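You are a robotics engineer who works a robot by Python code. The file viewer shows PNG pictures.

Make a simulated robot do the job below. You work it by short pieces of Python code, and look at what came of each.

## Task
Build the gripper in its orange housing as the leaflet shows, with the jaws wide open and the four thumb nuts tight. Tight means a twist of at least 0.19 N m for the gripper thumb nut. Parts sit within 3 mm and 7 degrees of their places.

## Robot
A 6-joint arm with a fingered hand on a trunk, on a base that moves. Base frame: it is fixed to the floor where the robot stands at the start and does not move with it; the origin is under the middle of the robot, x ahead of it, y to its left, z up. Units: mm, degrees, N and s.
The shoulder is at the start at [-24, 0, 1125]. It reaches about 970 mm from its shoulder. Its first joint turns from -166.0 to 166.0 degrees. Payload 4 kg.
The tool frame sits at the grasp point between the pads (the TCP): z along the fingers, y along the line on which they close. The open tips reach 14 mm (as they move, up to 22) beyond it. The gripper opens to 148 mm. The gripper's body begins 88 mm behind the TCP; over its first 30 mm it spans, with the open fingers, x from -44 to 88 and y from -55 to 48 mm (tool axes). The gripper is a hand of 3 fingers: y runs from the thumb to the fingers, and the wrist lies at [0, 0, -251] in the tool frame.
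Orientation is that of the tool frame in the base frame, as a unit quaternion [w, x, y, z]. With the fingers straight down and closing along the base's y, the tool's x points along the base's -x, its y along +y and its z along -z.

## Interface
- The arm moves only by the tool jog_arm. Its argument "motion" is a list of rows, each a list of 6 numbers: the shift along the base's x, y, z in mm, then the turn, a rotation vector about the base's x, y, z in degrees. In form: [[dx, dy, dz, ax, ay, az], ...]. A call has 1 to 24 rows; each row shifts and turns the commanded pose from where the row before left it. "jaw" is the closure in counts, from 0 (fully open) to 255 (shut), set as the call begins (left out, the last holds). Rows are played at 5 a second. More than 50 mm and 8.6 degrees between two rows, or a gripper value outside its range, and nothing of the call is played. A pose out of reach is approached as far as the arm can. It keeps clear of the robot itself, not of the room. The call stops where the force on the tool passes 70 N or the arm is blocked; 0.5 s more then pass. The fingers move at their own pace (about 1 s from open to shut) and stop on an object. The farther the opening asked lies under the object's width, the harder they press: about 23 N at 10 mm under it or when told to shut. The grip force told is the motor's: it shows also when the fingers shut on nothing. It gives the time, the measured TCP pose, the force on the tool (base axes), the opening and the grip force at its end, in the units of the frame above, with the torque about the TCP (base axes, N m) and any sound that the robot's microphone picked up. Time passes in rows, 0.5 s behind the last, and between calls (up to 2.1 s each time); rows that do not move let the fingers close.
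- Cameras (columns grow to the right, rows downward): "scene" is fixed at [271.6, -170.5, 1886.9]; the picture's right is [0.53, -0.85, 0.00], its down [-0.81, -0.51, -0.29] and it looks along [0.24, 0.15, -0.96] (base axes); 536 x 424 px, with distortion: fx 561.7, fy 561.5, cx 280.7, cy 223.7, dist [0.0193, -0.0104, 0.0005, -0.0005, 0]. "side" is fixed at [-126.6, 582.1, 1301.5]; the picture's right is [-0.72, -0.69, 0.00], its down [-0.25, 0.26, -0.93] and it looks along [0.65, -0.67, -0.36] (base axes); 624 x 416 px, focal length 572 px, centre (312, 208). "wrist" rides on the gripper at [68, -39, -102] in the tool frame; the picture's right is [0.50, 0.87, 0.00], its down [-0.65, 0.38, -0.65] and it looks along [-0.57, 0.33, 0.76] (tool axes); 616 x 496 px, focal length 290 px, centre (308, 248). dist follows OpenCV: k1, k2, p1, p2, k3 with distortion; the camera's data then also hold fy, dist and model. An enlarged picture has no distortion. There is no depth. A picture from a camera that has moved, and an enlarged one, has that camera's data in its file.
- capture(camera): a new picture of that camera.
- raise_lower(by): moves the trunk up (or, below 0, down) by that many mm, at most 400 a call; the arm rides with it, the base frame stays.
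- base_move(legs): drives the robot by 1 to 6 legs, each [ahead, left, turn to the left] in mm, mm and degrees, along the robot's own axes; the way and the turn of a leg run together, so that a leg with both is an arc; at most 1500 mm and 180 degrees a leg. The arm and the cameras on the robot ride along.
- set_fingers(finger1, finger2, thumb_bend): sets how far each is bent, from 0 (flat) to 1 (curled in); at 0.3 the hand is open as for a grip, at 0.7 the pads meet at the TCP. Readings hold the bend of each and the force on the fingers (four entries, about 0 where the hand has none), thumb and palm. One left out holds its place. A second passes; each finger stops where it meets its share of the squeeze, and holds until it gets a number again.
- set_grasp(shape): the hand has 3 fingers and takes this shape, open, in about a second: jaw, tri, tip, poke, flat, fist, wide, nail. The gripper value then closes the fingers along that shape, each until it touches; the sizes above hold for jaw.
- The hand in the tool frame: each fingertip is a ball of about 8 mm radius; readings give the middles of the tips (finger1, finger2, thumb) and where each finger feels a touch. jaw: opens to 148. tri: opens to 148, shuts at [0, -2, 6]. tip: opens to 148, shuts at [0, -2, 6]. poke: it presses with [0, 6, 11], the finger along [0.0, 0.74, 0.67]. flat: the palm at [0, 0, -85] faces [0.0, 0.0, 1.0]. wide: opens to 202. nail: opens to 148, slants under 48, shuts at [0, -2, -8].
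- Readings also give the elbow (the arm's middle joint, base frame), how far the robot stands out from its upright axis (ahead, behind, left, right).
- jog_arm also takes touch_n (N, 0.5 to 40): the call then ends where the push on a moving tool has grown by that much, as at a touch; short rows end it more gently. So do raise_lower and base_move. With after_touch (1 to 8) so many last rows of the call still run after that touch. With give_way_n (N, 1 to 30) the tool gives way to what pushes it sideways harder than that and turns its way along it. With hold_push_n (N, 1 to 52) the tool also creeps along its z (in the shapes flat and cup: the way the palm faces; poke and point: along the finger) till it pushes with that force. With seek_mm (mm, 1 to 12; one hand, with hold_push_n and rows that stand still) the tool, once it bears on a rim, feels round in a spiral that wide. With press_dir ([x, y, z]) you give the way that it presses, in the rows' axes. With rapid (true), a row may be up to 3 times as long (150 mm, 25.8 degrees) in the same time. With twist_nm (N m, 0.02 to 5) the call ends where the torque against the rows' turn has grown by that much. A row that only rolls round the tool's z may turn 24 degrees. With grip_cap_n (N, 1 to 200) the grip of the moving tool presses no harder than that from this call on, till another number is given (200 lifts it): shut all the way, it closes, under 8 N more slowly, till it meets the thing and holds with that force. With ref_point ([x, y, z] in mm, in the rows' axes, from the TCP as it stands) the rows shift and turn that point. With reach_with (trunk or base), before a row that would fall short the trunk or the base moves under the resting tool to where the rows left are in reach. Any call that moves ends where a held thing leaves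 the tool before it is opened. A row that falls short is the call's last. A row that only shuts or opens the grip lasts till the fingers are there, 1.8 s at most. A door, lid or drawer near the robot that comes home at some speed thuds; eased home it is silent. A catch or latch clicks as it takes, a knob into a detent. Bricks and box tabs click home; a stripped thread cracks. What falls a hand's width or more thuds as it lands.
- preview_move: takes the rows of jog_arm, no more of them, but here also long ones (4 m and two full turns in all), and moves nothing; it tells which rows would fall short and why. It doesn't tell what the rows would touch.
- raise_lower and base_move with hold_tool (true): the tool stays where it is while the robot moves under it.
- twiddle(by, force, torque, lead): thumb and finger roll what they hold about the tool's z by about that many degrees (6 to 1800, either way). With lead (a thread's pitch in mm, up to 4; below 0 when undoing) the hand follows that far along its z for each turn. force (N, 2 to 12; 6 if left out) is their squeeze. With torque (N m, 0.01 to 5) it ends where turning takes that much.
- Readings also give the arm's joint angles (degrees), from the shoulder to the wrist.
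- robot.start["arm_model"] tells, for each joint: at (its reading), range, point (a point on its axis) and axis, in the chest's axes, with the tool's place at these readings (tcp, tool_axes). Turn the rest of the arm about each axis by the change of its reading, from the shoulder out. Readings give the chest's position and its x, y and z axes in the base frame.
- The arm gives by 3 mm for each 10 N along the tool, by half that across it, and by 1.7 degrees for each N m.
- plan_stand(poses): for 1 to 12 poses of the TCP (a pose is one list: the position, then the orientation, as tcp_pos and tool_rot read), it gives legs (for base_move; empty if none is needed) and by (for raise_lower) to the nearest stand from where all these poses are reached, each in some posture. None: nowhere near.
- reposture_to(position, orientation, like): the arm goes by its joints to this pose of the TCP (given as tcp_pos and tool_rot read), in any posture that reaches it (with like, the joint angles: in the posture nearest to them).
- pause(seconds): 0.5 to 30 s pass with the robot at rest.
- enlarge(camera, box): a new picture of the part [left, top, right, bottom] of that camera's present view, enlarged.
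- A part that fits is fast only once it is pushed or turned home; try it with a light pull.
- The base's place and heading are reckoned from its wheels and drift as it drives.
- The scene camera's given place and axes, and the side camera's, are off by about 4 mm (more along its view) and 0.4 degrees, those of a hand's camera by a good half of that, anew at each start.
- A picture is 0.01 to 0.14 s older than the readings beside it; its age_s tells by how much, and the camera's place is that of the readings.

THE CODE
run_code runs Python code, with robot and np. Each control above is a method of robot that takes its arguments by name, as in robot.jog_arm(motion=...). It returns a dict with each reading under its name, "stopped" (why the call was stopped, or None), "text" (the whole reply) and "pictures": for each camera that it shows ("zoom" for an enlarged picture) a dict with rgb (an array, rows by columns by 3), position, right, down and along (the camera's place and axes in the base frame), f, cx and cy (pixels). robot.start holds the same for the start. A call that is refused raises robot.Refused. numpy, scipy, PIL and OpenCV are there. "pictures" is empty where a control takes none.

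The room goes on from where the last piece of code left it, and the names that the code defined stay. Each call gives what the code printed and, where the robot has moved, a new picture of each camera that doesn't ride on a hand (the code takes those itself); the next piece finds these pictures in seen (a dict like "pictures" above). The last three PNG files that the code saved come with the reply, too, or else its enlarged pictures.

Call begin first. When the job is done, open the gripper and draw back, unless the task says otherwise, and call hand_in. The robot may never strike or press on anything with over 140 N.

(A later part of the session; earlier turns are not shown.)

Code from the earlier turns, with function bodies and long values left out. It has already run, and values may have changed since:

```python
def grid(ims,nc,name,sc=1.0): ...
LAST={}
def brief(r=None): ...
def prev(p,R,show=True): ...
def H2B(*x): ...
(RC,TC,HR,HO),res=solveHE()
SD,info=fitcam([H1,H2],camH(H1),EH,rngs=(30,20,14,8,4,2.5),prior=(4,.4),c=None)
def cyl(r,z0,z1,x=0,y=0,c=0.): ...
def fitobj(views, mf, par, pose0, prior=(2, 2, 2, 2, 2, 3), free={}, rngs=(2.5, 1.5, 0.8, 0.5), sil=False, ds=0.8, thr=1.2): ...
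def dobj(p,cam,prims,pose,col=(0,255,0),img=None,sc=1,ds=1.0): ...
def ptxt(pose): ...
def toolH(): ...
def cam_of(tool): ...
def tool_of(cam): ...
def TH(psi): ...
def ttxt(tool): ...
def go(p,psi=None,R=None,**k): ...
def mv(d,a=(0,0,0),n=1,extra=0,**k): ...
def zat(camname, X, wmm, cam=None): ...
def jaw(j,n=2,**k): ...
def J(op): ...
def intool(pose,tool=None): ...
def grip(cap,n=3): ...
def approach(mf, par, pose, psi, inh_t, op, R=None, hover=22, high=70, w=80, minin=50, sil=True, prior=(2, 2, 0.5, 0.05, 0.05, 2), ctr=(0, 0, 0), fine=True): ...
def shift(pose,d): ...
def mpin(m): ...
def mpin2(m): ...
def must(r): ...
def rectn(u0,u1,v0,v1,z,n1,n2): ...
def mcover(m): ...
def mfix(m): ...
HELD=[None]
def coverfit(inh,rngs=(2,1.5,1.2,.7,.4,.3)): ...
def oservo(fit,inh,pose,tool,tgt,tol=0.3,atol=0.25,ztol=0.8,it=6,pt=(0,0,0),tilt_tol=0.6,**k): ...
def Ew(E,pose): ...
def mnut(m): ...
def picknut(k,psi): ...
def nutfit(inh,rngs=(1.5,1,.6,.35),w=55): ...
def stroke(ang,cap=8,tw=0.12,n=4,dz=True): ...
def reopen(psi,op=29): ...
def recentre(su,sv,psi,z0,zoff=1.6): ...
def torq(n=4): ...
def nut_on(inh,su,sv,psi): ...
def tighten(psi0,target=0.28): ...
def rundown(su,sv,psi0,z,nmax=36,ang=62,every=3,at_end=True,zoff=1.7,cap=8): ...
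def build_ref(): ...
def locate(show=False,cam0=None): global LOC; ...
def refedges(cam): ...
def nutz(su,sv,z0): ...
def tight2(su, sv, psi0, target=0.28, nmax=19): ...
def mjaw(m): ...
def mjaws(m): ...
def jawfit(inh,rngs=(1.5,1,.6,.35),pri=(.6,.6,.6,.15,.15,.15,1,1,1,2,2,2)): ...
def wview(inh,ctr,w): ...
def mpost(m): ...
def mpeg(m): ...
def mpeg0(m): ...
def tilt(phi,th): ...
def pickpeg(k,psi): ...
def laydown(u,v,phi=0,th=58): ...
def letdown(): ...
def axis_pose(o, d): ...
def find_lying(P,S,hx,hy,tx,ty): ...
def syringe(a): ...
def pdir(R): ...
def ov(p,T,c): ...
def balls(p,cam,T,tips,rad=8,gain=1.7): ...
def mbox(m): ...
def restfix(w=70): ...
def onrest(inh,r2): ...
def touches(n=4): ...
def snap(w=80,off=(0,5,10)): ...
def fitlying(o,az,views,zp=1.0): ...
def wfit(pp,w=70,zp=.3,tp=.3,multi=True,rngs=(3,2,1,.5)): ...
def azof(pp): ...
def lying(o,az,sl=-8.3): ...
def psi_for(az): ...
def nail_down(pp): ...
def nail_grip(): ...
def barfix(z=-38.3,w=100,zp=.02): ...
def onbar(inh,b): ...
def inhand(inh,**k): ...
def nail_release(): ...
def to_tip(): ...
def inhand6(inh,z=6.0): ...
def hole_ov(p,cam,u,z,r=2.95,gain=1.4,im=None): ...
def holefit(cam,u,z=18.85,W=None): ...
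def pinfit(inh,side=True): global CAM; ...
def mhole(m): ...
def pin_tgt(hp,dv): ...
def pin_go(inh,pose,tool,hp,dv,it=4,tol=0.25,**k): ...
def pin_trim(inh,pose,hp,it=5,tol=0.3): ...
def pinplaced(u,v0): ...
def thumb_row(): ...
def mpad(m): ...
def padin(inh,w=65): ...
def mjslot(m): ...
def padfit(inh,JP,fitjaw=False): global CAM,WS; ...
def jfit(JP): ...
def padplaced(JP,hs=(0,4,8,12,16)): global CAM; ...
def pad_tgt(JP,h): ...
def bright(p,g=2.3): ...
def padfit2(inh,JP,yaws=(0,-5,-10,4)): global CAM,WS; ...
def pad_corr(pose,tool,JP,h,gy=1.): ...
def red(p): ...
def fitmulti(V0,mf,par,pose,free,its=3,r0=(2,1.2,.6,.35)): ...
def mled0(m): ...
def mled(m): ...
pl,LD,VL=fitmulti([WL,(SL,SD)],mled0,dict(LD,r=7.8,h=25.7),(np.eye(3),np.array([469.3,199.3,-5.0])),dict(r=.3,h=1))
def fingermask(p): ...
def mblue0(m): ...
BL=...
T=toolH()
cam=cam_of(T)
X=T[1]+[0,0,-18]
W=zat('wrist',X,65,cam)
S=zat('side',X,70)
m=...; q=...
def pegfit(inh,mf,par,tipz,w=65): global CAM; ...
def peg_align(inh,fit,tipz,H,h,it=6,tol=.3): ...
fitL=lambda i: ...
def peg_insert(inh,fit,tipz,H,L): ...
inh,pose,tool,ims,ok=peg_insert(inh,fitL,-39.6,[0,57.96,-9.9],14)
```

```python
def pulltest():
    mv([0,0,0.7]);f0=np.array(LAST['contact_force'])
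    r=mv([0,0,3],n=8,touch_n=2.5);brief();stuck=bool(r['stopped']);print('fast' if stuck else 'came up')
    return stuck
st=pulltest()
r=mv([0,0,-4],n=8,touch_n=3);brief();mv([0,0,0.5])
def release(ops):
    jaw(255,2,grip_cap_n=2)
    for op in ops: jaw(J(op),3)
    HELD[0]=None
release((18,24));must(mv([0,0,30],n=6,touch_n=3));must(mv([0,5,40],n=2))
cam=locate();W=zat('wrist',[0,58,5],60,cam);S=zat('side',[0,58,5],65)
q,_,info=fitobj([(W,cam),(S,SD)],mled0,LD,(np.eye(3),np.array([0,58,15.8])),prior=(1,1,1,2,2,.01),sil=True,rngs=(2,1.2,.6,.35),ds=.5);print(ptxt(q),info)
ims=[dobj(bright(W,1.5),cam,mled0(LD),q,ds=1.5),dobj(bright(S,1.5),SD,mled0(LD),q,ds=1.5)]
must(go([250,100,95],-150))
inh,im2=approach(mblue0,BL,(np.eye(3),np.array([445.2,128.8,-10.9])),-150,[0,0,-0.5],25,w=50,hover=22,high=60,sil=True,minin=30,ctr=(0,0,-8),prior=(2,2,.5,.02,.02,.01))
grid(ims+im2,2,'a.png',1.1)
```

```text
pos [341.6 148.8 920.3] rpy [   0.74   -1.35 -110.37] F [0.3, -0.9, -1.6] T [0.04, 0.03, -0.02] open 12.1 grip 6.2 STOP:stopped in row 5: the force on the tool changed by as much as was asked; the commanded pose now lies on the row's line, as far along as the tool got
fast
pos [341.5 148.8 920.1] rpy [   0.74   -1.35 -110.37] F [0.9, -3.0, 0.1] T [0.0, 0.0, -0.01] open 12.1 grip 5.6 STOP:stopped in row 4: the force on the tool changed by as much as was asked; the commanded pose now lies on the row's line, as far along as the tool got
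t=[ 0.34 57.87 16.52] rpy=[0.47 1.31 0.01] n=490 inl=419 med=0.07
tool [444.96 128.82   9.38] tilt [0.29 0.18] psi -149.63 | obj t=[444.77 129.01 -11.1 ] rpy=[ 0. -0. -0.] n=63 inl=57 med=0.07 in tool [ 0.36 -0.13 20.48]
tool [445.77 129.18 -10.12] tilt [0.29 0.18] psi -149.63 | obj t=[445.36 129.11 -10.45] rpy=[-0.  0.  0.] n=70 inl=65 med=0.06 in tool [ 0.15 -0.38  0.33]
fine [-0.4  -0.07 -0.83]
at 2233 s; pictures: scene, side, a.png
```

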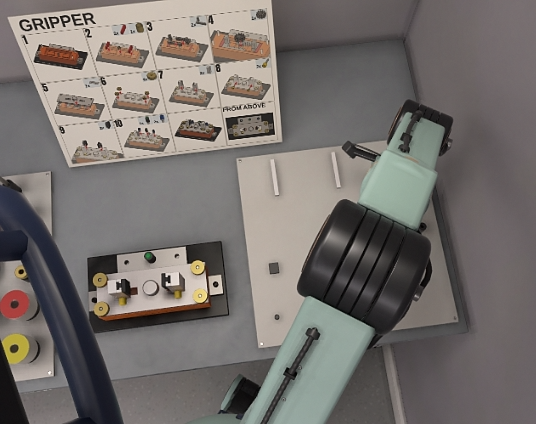

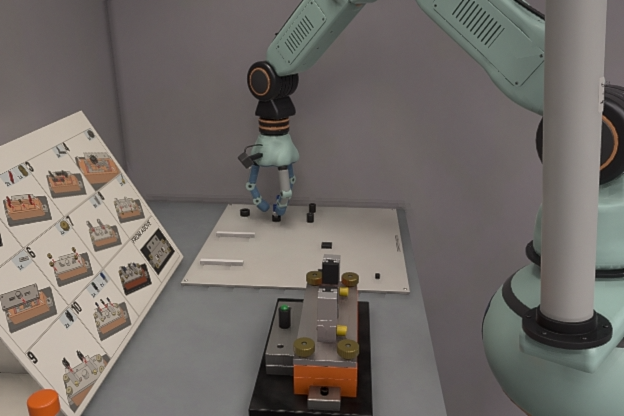

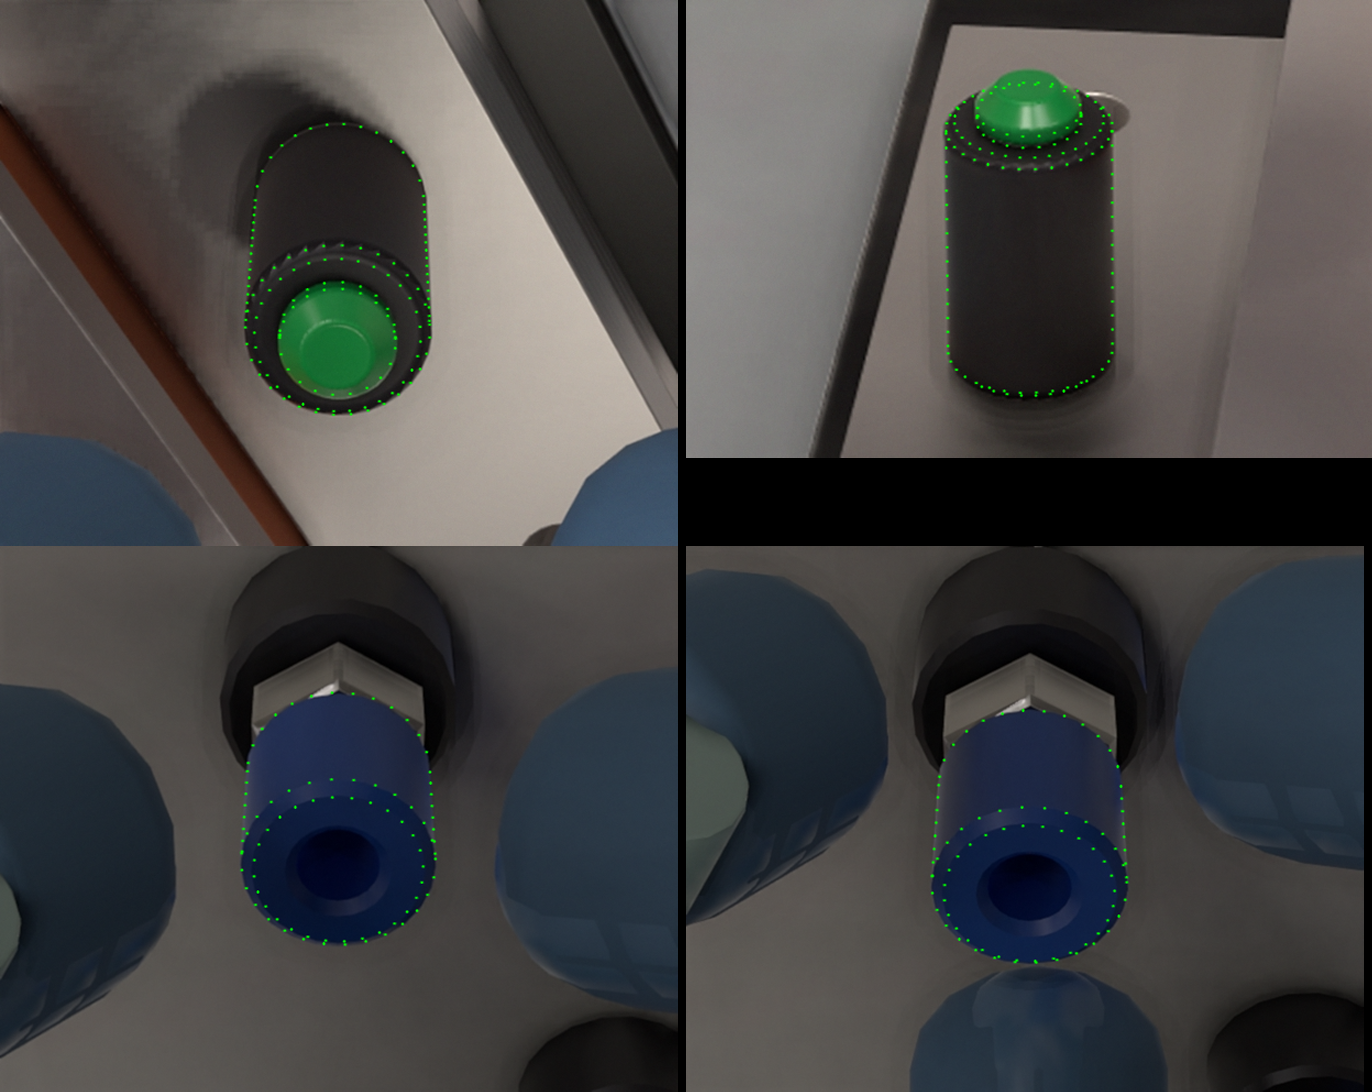

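```python
grip(3,1);grip(6);r=mv([0,0,24],n=8);brief();must(mv([0,0,20],n=2));touches(1)
def mblue(m): return mblue0(m)+[cyl(m['rs'],-m['h']-m['hx']-m['L'],-m['h']-m['hx']+.5,c=.6)]
T=toolH();cam=cam_of(T);X=T[1]+[0,0,-16];W=zat('wrist',X,60,cam);S=zat('side',X,65)
pose=(np.eye(3),T[1]+T[0]@inh[1]);BL['hx']=6.
for L in (12,14):
    q,m,info=fitobj([(W,cam),(S,SD)],mblue,dict(BL,L=L,rs=3.5),pose,prior=(1.5,1.5,1.5,2,2,.01),free=dict(rs=.4,L=2),rngs=(2.5,1.5,.8,.4),sil=True,ds=.5);print(ptxt(q),m,info)
grid([dobj(bright(W,1.6),cam,mblue(m),q,ds=1.5),dobj(bright(S,1.6),SD,mblue(m),q,ds=1.5)],2,'a.png',1.3)
```

```text
open 9.0 grip 3.5 [2.6, 2.9, 0.1, 0.0, 3.0, 0.1] [[11.0, 5.8, 6.4], [-10.1, 6.5, 6.2], [0.1, -13.5, 6.1]] [0.8, 0.5, -0.2]
open 10.5 grip 6.7 [5.0, 5.3, 0.1, 0.0, 5.4, 0.0] [[10.7, 6.5, 5.1], [-10.1, 6.5, 6.2], [0.0, -13.2, 6.0]] [-0.2, -0.6, -1.3]
pos [ 684.5 -148.1  916.2] rpy [   0.19   -0.13 -109.79] F [1.1, 0.2, 0.4] T [0.01, 0.01, 0.03] open 11.6 grip 5.9
open 11.6 grip 6.2 [5.1, 5.4, 0.0, 0.0, 6.3, 0.1] F [-0.5, -0.4, -0.6] 
 tips [[10.7, 6.5, 5.1], [-10.1, 6.5, 6.2], [0.1, -13.3, 5.0]] 
 touch [[5.7, 3.6, 5.2], [-5.7, 1.6, 5.6], [-0.2, -7.0, 4.3]]
t=[444.02 127.86  33.88] rpy=[1.34 2.5  0.03] {'r': np.float64(6.900600041794235), 'h': np.float64(14.178114720916259), 'rs': np.float64(3.109798260259873), 'L': np.float64(12.87457096019336), 'hx': 6.0} n=171 inl=128 med=0.08
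t=[443.77 127.98  34.12] rpy=[1.07 2.01 0.02] {'r': np.float64(6.900600041794235), 'h': np.float64(14.178114720916259), 'rs': np.float64(3.1136902236522057), 'L': np.float64(13.054936226645525), 'hx': 6.0} n=171 inl=125 med=0.09
at 2239 s; pictures: scene, side, a.png
```

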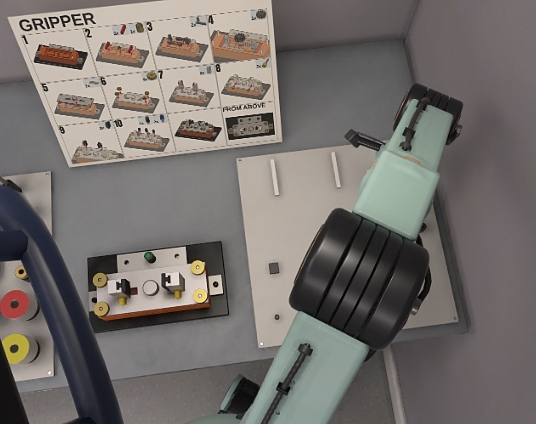

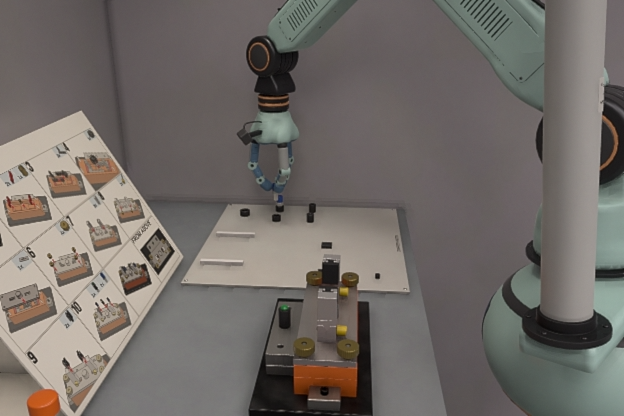

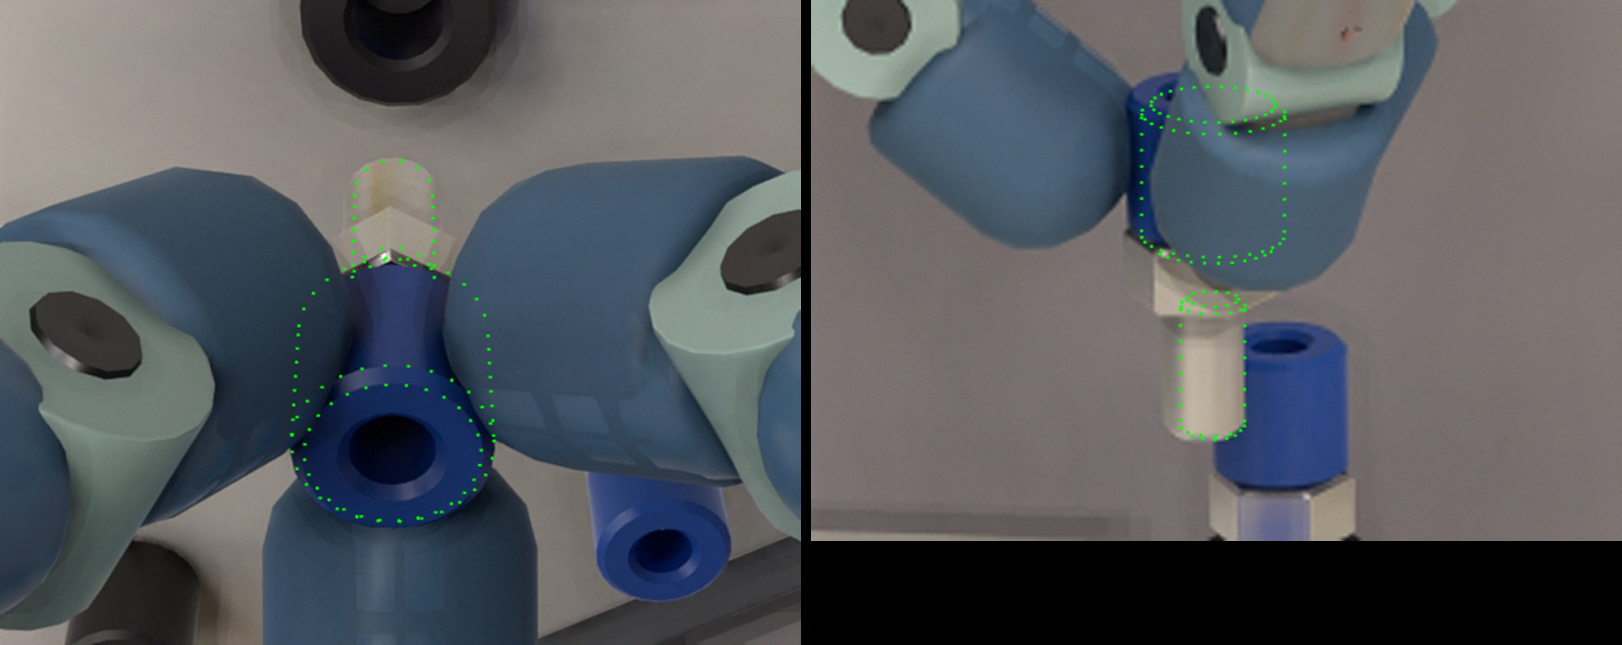

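```python
BL.update(rs=3.55,L=13.,hx=6.3);inh=(inh[0],np.array([0,0,-0.7]))
must(go([400,130,75],-150,step=20));must(go([150,90,75],-150,step=22));must(go([-45,66,72],-150,step=20));must(go([-45,58,32],-150,step=8,touch_n=2))
fitB=lambda i:pegfit(i,mblue,BL,-(BL['h']+BL['hx']+BL['L']),w=60)
inh,pose,tool,ims=fitB(inh)
X=shift(pose,[0,0,-20])[1];W=zat('wrist',X,55,CAM);S=zat('side',X,55)
q,m,info=fitobj([(W,CAM),(S,SD)],mblue,BL,pose,prior=(1,1,1,2,2,.01),free=dict(rs=.4,L=1),rngs=(1.2,.8,.4,.3),sil=True,ds=.4);print(ptxt(q),m,info)
grid([dobj(bright(W,1.6),CAM,mblue(m),q,ds=1.5),dobj(bright(S,1.6),SD,mblue(m),q,ds=1.5)],2,'a.png',1.3)
```

```text
tool [-44.43  57.21  31.47] tilt [-0.09  0.26] psi -149.72 | obj t=[-44.76  56.91  32.12] rpy=[ 0.87  3.14 -0.07] n=147 inl=119 med=0.09 tip [-46.59  57.42  -1.3 ] inh [-0.1  -0.43 -0.65] 636
t=[-44.82  56.87  31.95] rpy=[ 0.92  1.95 -0.07] {'r': np.float64(6.900600041794235), 'h': np.float64(14.178114720916259), 'rs': np.float64(3.906045156557115), 'L': np.float64(13.192941335778407), 'hx': 6.3} n=189 inl=167 med=0.05
at 2249 s; pictures: scene, side, a.png
```

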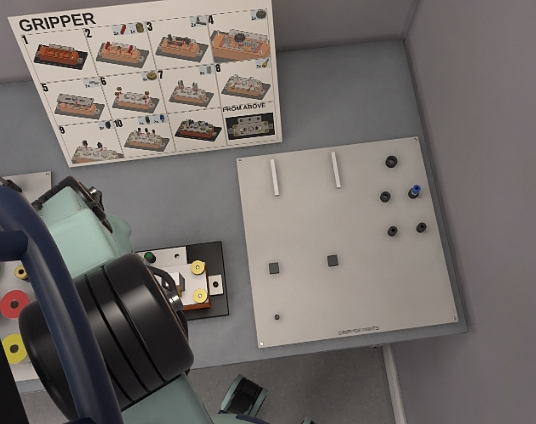

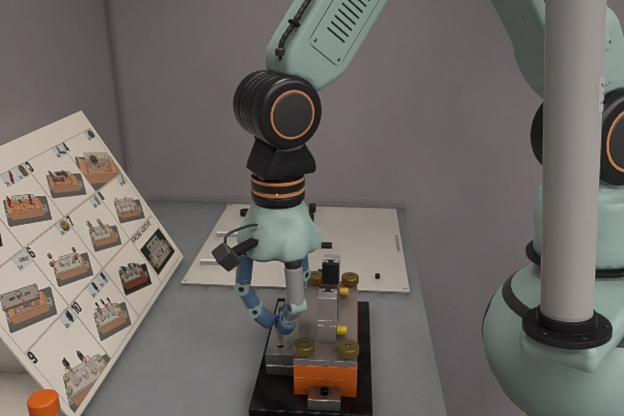

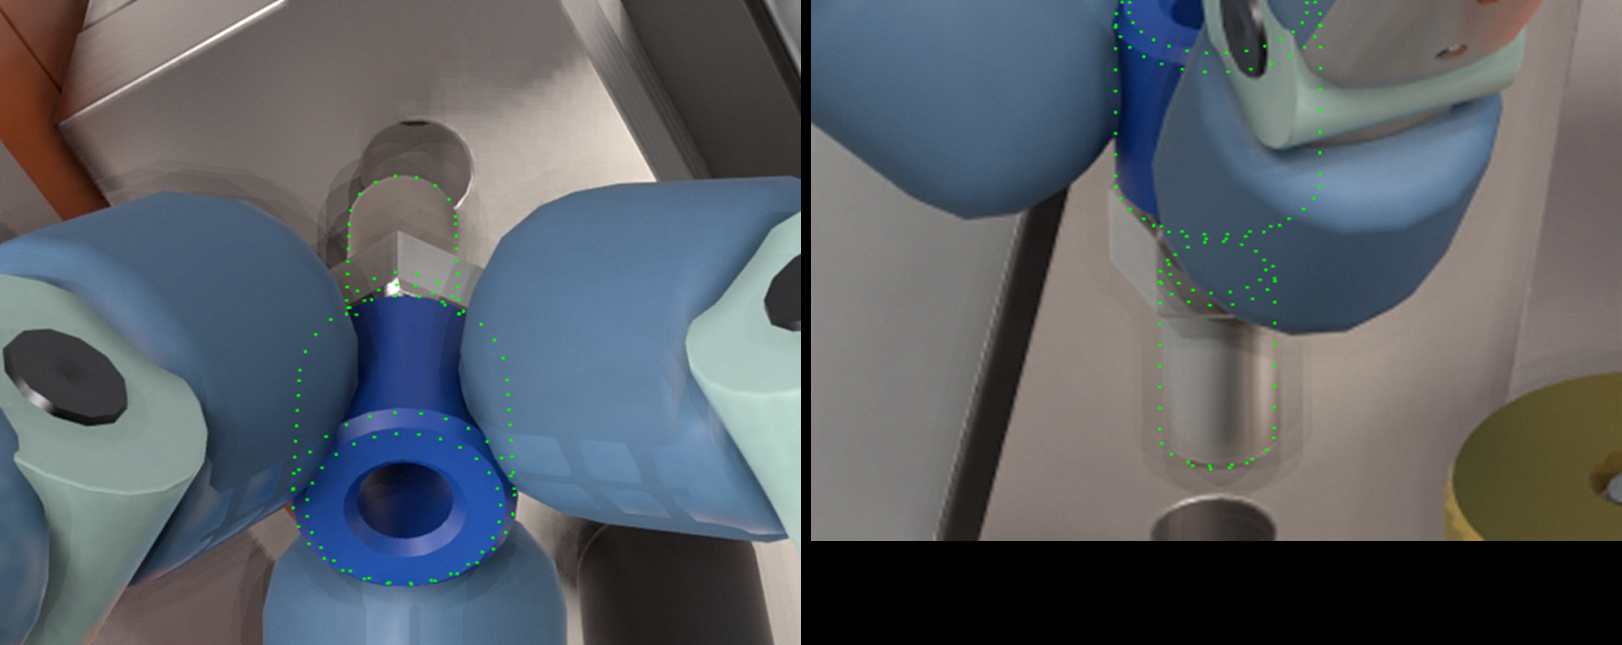

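```python
BL.update(rs=3.9,L=13.2);inh=intool(q,tool);TZ=-(BL['h']+BL['hx']+BL['L'])
def peg_align(inh,fit,tipz,H,h,it=8,tol=.3,rot=True):
    inh,pose,tool,ims=fit(inh)
    for i in range(it):
        tip=shift(pose,[0,0,tipz])[1];e=np.array(H,float)+[0,0,h]-tip;a=np.degrees(np.cross(pose[0][:,2],[0,0,1.]))*.6
        if np.abs(a).max()<.9 or i>0 or not rot: a=a*0
        if np.hypot(*e[:2])<tol and abs(e[2])<1.2 and not a.any(): break
        g=1 if np.abs(e).max()>2 else .55
        if abs(e[2])<1: e[2]=0
        m=e*g-np.cross(np.radians(a),tip-tool[1])
        r=mv(m,a,n=max(1,int(np.ceil(np.linalg.norm(m)/3))),touch_n=2)
        inh,pose,tool,ims=fit(inh)
        if r['stopped']: brief();break
    return inh,pose,tool,ims
HL=[-44.98,57.96,-9.9]
inh,pose,tool,ims=peg_align(inh,fitB,TZ,HL,2.0,tol=.45)
e=np.array(HL)-shift(pose,[0,0,TZ])[1];print(e)
if np.hypot(*e[:2])<0.7:
    r=mv([0,0,e[2]-4],n=10,touch_n=2);brief();inh,pose,tool,ims=fitB(inh)
grid(ims,2,'a.png',1.3)
```

```text
tool [-44.43  57.21  31.47] tilt [-0.09  0.26] psi -149.72 | obj t=[-44.95  57.05  32.5 ] rpy=[ 0.9   2.2  -0.07] n=147 inl=118 med=0.06 tip [-46.24  57.58  -1.15] inh [ 0.12 -0.53 -1.03] 630
tool [-43.64  57.95  24.07] tilt [0.7  1.14] psi -149.77 | obj t=[-43.74  57.68  24.25] rpy=[ 0.51  1.12 -0.14] n=152 inl=127 med=0.08 tip [-44.4   57.98  -9.43] inh [-0.18 -0.22 -0.17] 561
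tool [-43.68  57.8   25.02] tilt [0.69 1.2 ] psi -149.75 | obj t=[-43.72  57.53  25.05] rpy=[ 0.49  1.08 -0.12] n=152 inl=135 med=0.08 tip [-44.36  57.82  -8.62] inh [-0.21 -0.18 -0.03] 597
tool [-43.68  57.88  25.03] tilt [0.69 1.19] psi -149.76 | obj t=[-43.21  57.57  24.84] rpy=[ 0.29  2.67 -0.14] n=157 inl=143 med=0.09 tip [-44.77  57.74  -8.8 ] inh [-0.5   0.25  0.2 ] 575
[-0.21  0.22 -1.1 ]
pos [316.  180.1 923.9] rpy [   1.22   -0.86 -109.8 ] F [-0.3, 0.0, -0.3] T [0.0, -0.03, -0.01] open 10.7 grip 6.0
tool [-43.8   58.11  20.23] tilt [0.68 1.2 ] psi -149.76 | obj t=[-44.64  57.84  21.13] rpy=[ 0.57 -0.21 -0.13] n=147 inl=116 med=0.08 tip [-44.51  58.18 -12.54] inh [ 0.19 -0.84 -0.93] 530
at 2253 s; pictures: scene, side, a.png
```

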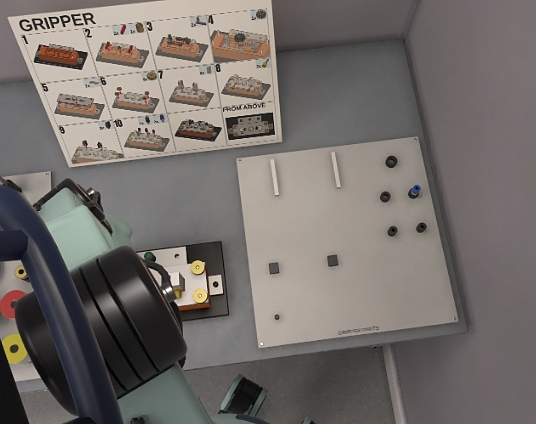

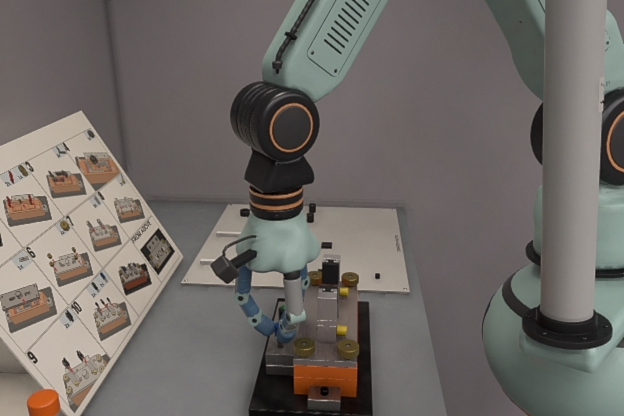

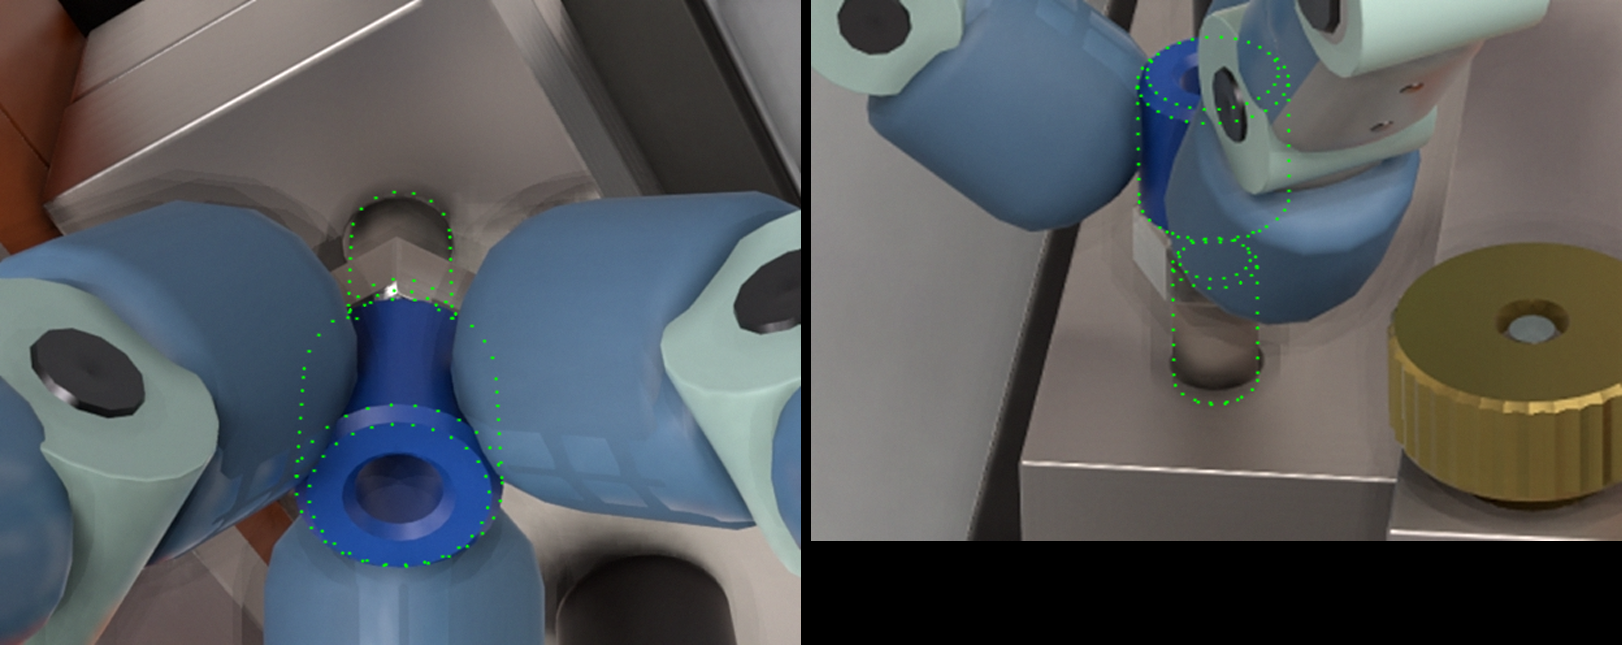

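```python
r=mv([-0.5,0,-13.5],n=16,touch_n=4);brief();print(r['finger forces'],r.get('touch'))
inh,pose,tool,ims=fitB(inh)
grid(ims,2,'a.png',1.3)
```

```text
pos [315.2 181.4 913.2] rpy [   1.13   -0.79 -109.96] F [0.0, -0.5, 1.2] T [0.0, -0.02, 0.02] open 10.6 grip 6.3 STOP:stopped in row 16: the force on the tool changed by as much as was asked; the commanded pose now lies on the row's line, as far along as the tool got heard:snap
[4.2, 6.0, 0.1, 0.0, 6.4, 0.0] [[7.0, 1.7, 4.4], [-5.9, 1.7, 5.6], [0.6, -9.0, 5.6]]
tool [-43.88  58.16   9.87] tilt [0.85 1.13] psi -149.82 | obj t=[-45.35  58.28  11.33] rpy=[-1.14 -3.48 -0.14] n=104 inl=78 med=0.08 tip [-43.31  57.6  -22.28] inh [ 0.82 -1.18 -1.49] 449
at 2257 s; pictures: scene, side, a.png
```

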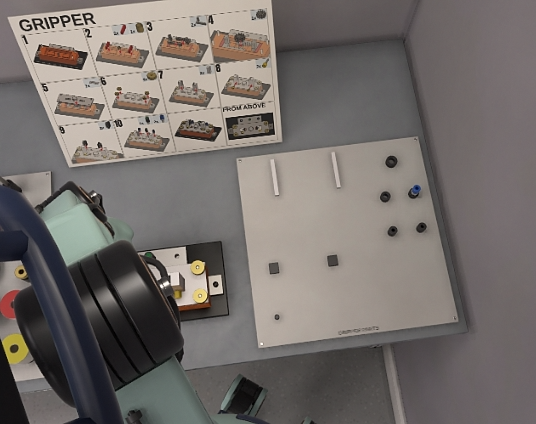

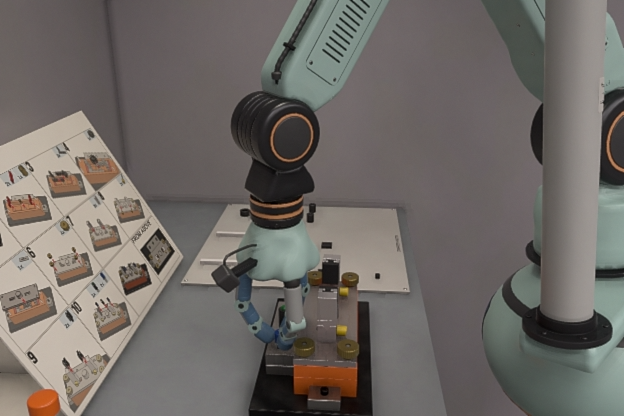

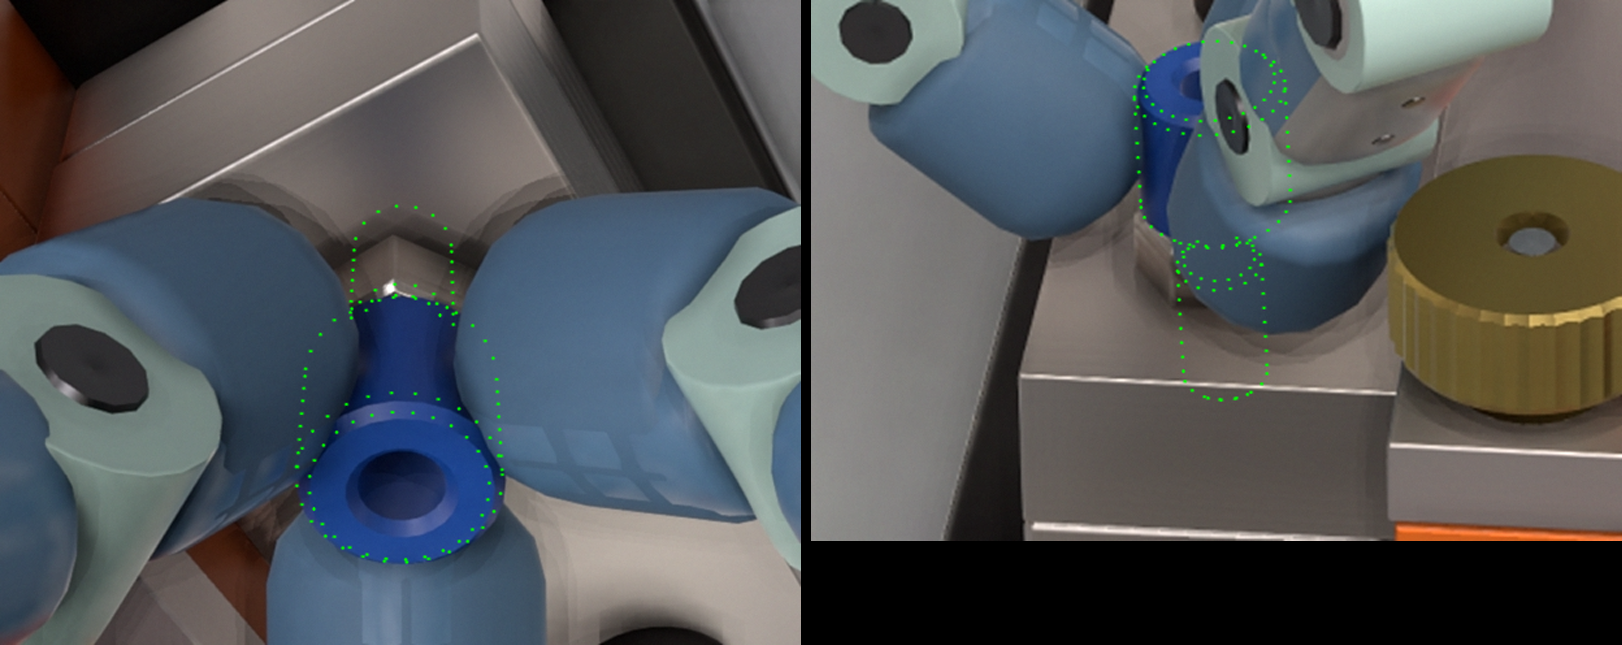

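```python
print(toolH())
```

```text
(array([[-0.5 ,  0.86,  0.02],
       [ 0.86,  0.5 , -0.  ],
       [-0.01,  0.02, -1.  ]]), array([-44.05,  58.49,   9.53]))
at 2257 s; pictures: none, as the robot has not moved
```

```python
stuck=pulltest()
print(ttxt(toolH()))
if stuck:
    mv([0,0,9.9-toolH()[1][2]],n=2,touch_n=3);brief()
    release((16,22));brief()
    must(mv([0,0,24],n=6,touch_n=4));mv([0,0,45],n=3);brief()
    a=zat('side',[-45,58,5],60);b=zat('wrist',[-45,58,5],70)
    grid([a,b],2,'a.png')
```

```text
pos [315.2 181.3 913.7] rpy [   1.13   -0.79 -109.8 ] F [-0.6, 0.1, -1.4] T [-0.03, -0.04, 0.02] open 10.6 grip 6.3 STOP:stopped in row 5: the force on the tool changed by as much as was asked; the commanded pose now lies on the row's line, as far along as the tool got
fast
tool [-43.97  58.43  10.03] tilt [0.79 1.09] psi -149.63
pos [315.2 181.3 913.7] rpy [   1.13   -0.79 -109.8 ] F [0.2, 0.2, -1.1] T [0.01, -0.01, 0.0] open 10.6 grip 5.6
pos [314.7 180.8 913.2] rpy [   1.13   -0.79 -109.8 ] F [0.6, -0.5, 0.0] T [-0.01, 0.0, -0.01] open 21.5 grip 0.0
pos [314.7 181.5 984.3] rpy [   1.26   -0.6  -109.96] F [0.7, 0.8, 0.1] T [0.03, 0.03, 0.0] open 21.5 grip 0.0
at 2265 s; pictures: scene, side, a.png
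```

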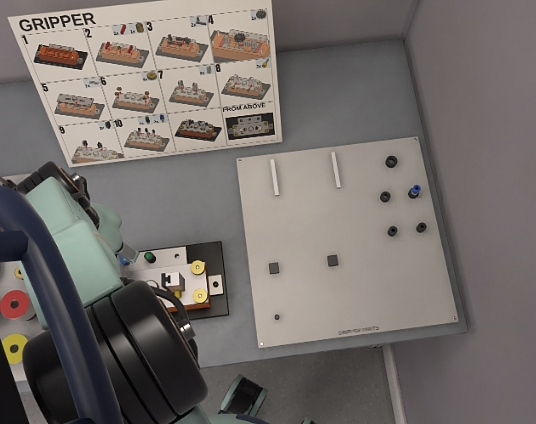

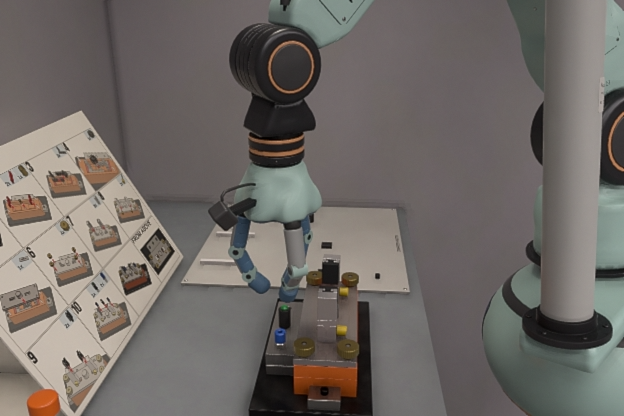

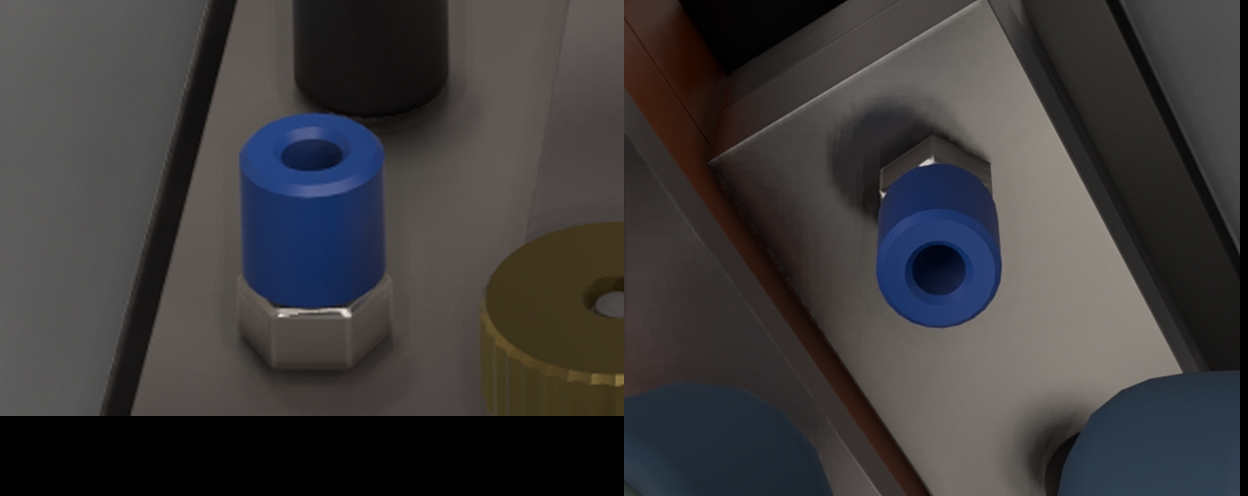

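```python
go([-44,75,105],-150);go([150,90,105],-150);go([400,130,75],-150)
inh,ims=approach(mblue0,BL,(np.eye(3),np.array([500.4,128.8,-10.9])),-150,[0,0,-0.5],25,w=50,hover=22,high=60,sil=True,minin=30,ctr=(0,0,-8),prior=(2,2,.5,.02,.02,.01))
brief();print(inh)
grid(ims,2,'a.png')
```

```text
tool [499.98 128.11  10.15] tilt [-0.26  0.01] psi -150.05 | obj t=[500.12 128.63 -10.74] rpy=[0. 0. 0.] n=59 inl=56 med=0.04 in tool [ 0.29  0.38 20.9 ]
tool [499.29 128.54 -11.45] tilt [-0.26  0.01] psi -150.05 | obj t=[499.05 128.4  -10.89] rpy=[-0.  0.  0.] n=63 inl=60 med=0.03 in tool [ 0.   -0.28 -0.56]
pos [ 717.1 -190.9  892.5] rpy [   0.04    0.25 -110.2 ] F [1.2, 0.1, 0.0] T [0.02, -0.01, 0.01] open 24.6 grip 0.2
(array([[-0.5 ,  0.87,  0.  ],
       [ 0.87,  0.5 ,  0.  ],
       [-0.  ,  0.  , -1.  ]]), array([ 0. ,  0. , -0.5]))
at 2275 s; pictures: scene, side, a.png
```

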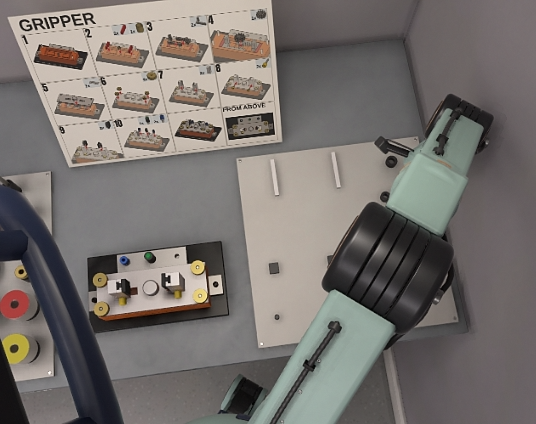

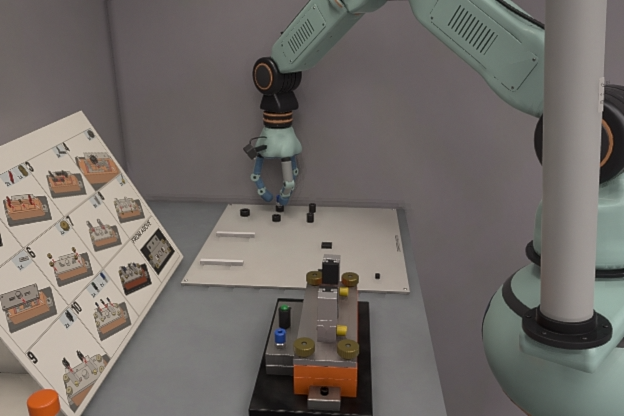

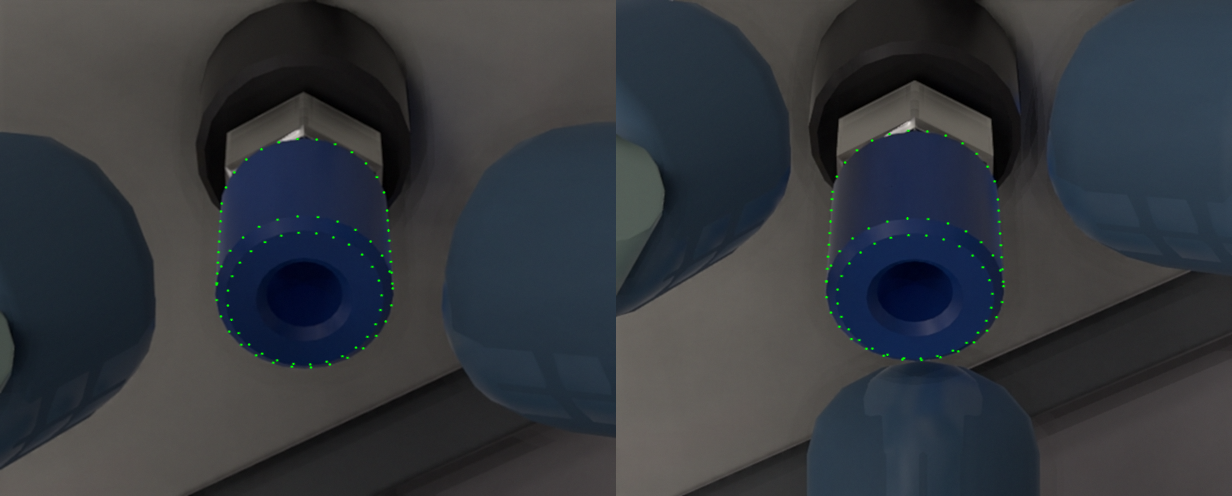

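```python
grip(3,1);grip(6);must(mv([0,0,24],n=8));must(mv([0,0,20],n=2));brief()
inh=(inh[0],np.array([0,0,-0.7]))
print(TZ)
a=zat('wrist',toolH()[1]+[0,0,-8],60);b=zat('side',toolH()[1]+[0,0,-15],120);grid([a,b],2,'a.png')
```

```text
open 10.3 grip 2.5 [2.6, 2.9, 0.0, 0.0, 2.7, 0.0] [[10.9, 6.5, 5.9], [-10.5, 7.3, 6.0], [0.0, -13.4, 6.6]] [0.3, -0.2, 0.0]
open 10.8 grip 6.4 [4.9, 5.1, 0.0, 0.1, 4.9, 0.0] [[10.1, 6.1, 4.9], [-10.3, 5.9, 6.0], [0.0, -13.4, 6.6]] [-0.6, 0.2, 0.1]
pos [ 715.8 -192.5  937.8] rpy [   0.04    0.25 -110.2 ] F [-1.2, 0.7, 0.0] T [0.0, 0.0, 0.0] open 10.8 grip 5.6
-33.678114720916255
at 2280 s; pictures: scene, side, a.png
```

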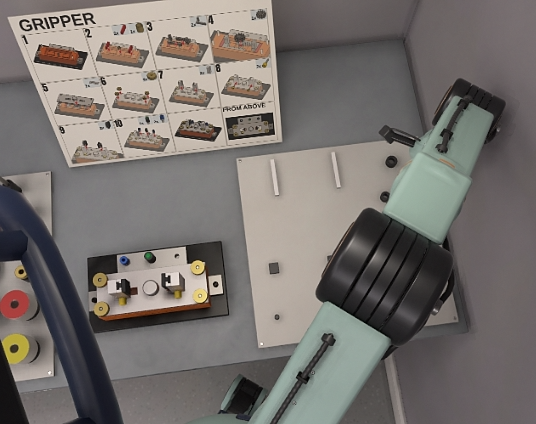

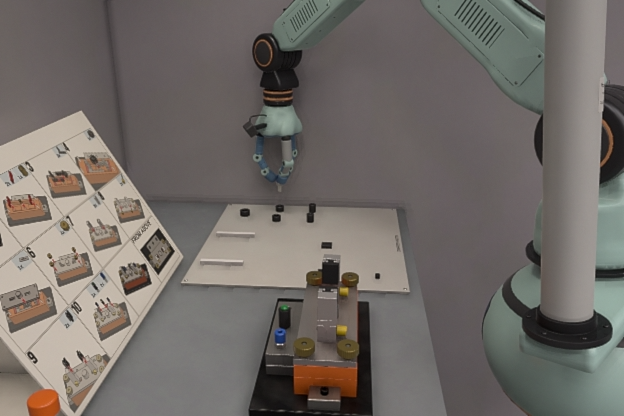

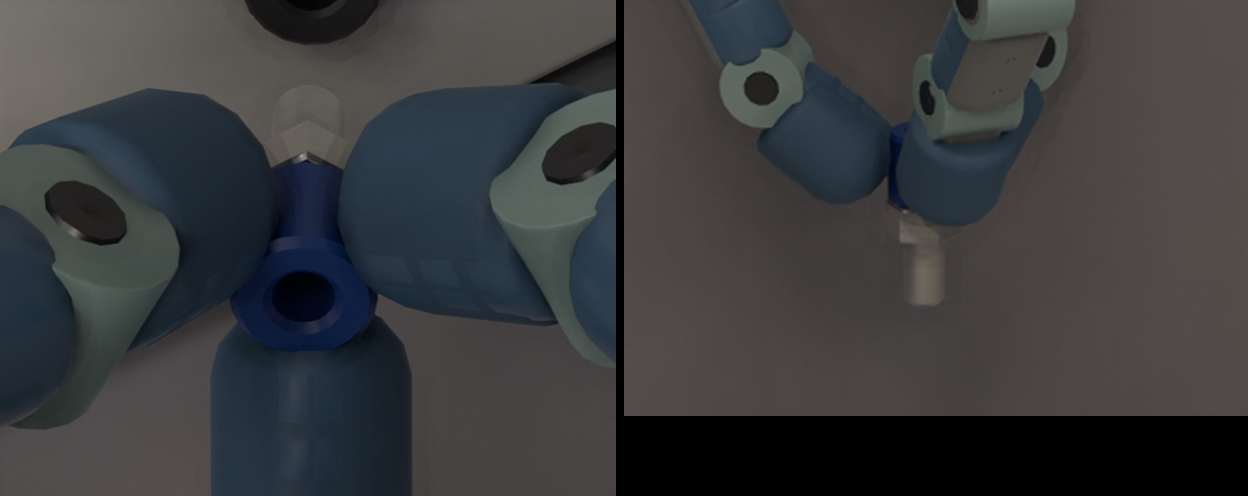

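```python
go([400,130,75],-150);go([150,90,75],-150);must(go([45,66,72],-150,touch_n=5));brief()
must(go([45,60,50],-150,touch_n=3));brief()
inh,pose,tool,ims=fitB(inh)
grid(ims,2,'a.png')
```

```text
pos [379.3 117.3 974.5] rpy [  -0.23   -0.12 -110.2 ] F [-0.2, -0.7, 0.0] T [-0.01, 0.0, 0.02] open 10.5 grip 6.0
pos [372.1 113.  953.6] rpy [   0.01    0.41 -109.79] F [0.2, 0.3, 0.0] T [0.02, 0.0, 0.0] open 10.5 grip 6.0
tool [44.97 58.28 50.72] tilt [-0.16 -0.18] psi -149.66 | obj t=[45.16 57.96 50.37] rpy=[0.15 0.52 0.39] n=163 inl=135 med=0.08 tip [44.86 58.04 16.69] inh [-0.38  0.    0.35] 248
at 2290 s; pictures: scene, side, a.png
```

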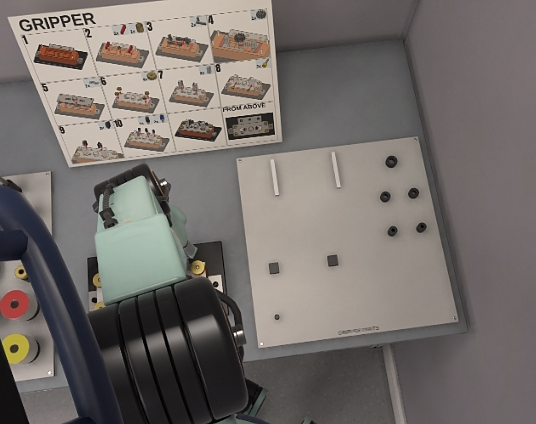

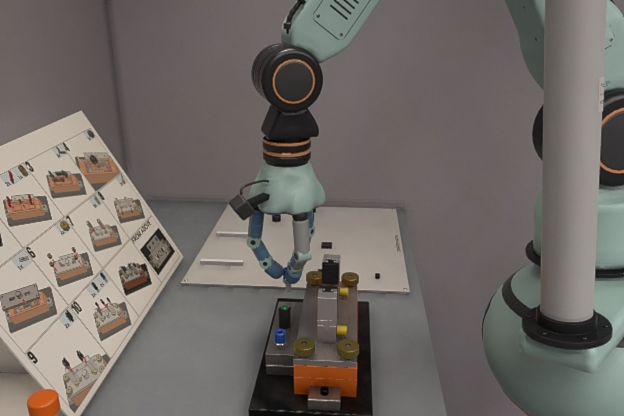

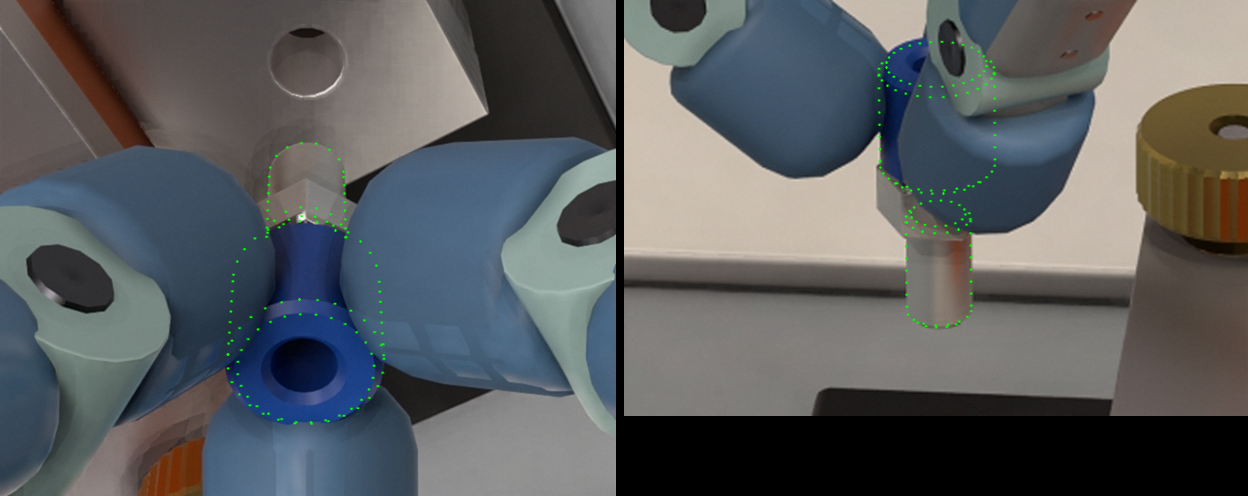

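```python
must(mv([0,0,-19],n=5,touch_n=2));brief()
H=[44.98,57.96,-9.9]
inh,pose,tool,ims=peg_align(inh,fitB,TZ,H,2.0,tol=.4)
brief();grid(ims,2,'a.png')
```

```text
pos [372.1 114.4 935.5] rpy [   0.55    0.18 -109.54] F [0.2, 0.0, -0.2] T [0.0, 0.0, 0.01] open 10.5 grip 5.8
tool [44.4  59.21 31.96] tilt [0.13 0.33] psi -149.59 | obj t=[44.58 58.43 31.62] rpy=[ 0.71 -0.36  0.45] n=153 inl=131 med=0.12 tip [44.79 58.85 -2.05] inh [-0.77 -0.25  0.34] 214
tool [44.41 58.05 25.66] tilt [0.21 0.27] psi -149.60 | obj t=[44.46 57.65 25.88] rpy=[0.34 0.15 0.44] n=141 inl=127 med=0.07 tip [44.37 57.85 -7.79] inh [-0.37 -0.16 -0.22] 205
tool [44.41 58.08 25.71] tilt [0.21 0.26] psi -149.61 | obj t=[44.38 57.68 26.17] rpy=[0.46 0.23 0.44] n=145 inl=129 med=0.07 tip [44.24 57.95 -7.51] inh [-0.33 -0.22 -0.46] 203
tool [45.44 58.   25.75] tilt [0.18 0.26] psi -149.64 | obj t=[45.39 57.51 26.08] rpy=[ 0.52 -0.03  0.4 ] n=141 inl=128 med=0.06 tip [45.41 57.82 -7.59] inh [-0.39 -0.29 -0.34] 210
tool [45.44 57.95 25.75] tilt [0.19 0.26] psi -149.64 | obj t=[45.48 57.45 26.19] rpy=[0.49 0.13 0.41] n=149 inl=123 med=0.11 tip [45.41 57.74 -7.49] inh [-0.46 -0.21 -0.43] 213
tool [45.42 57.93 25.76] tilt [0.17 0.25] psi -149.65 | obj t=[45.37 57.47 26.21] rpy=[0.5  0.01 0.4 ] n=142 inl=123 med=0.07 tip [45.36 57.76 -7.47] inh [-0.38 -0.28 -0.45] 206
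tool [45.43 57.94 25.75] tilt [0.17 0.25] psi -149.65 | obj t=[45.42 57.42 26.14] rpy=[0.58 0.09 0.4 ] n=147 inl=130 med=0.08 tip [45.36 57.76 -7.53] inh [-0.44 -0.27 -0.4 ] 213
tool [44.61 58.8  25.49] tilt [0.28 0.25] psi -149.61 | obj t=[44.93 58.79 26.25] rpy=[-0.62  1.91  0.42] n=146 inl=133 med=0.05 tip [43.81 58.42 -7.41] inh [-0.17  0.27 -0.75] 209
tool [44.95 58.59 25.62] tilt [0.23 0.26] psi -149.62 | obj t=[45.4  58.76 26.48] rpy=[-1.36  2.47  0.38] n=143 inl=121 med=0.07 tip [43.96 57.95 -7.16] inh [-0.09  0.48 -0.86] 214
pos [371.7 113.1 928.5] rpy [   0.55    0.18 -109.54] F [-0.4, -0.2, -1.3] T [0.01, 0.02, 0.04] open 11.8 grip 6.1
at 2296 s; pictures: scene, side, a.png
```

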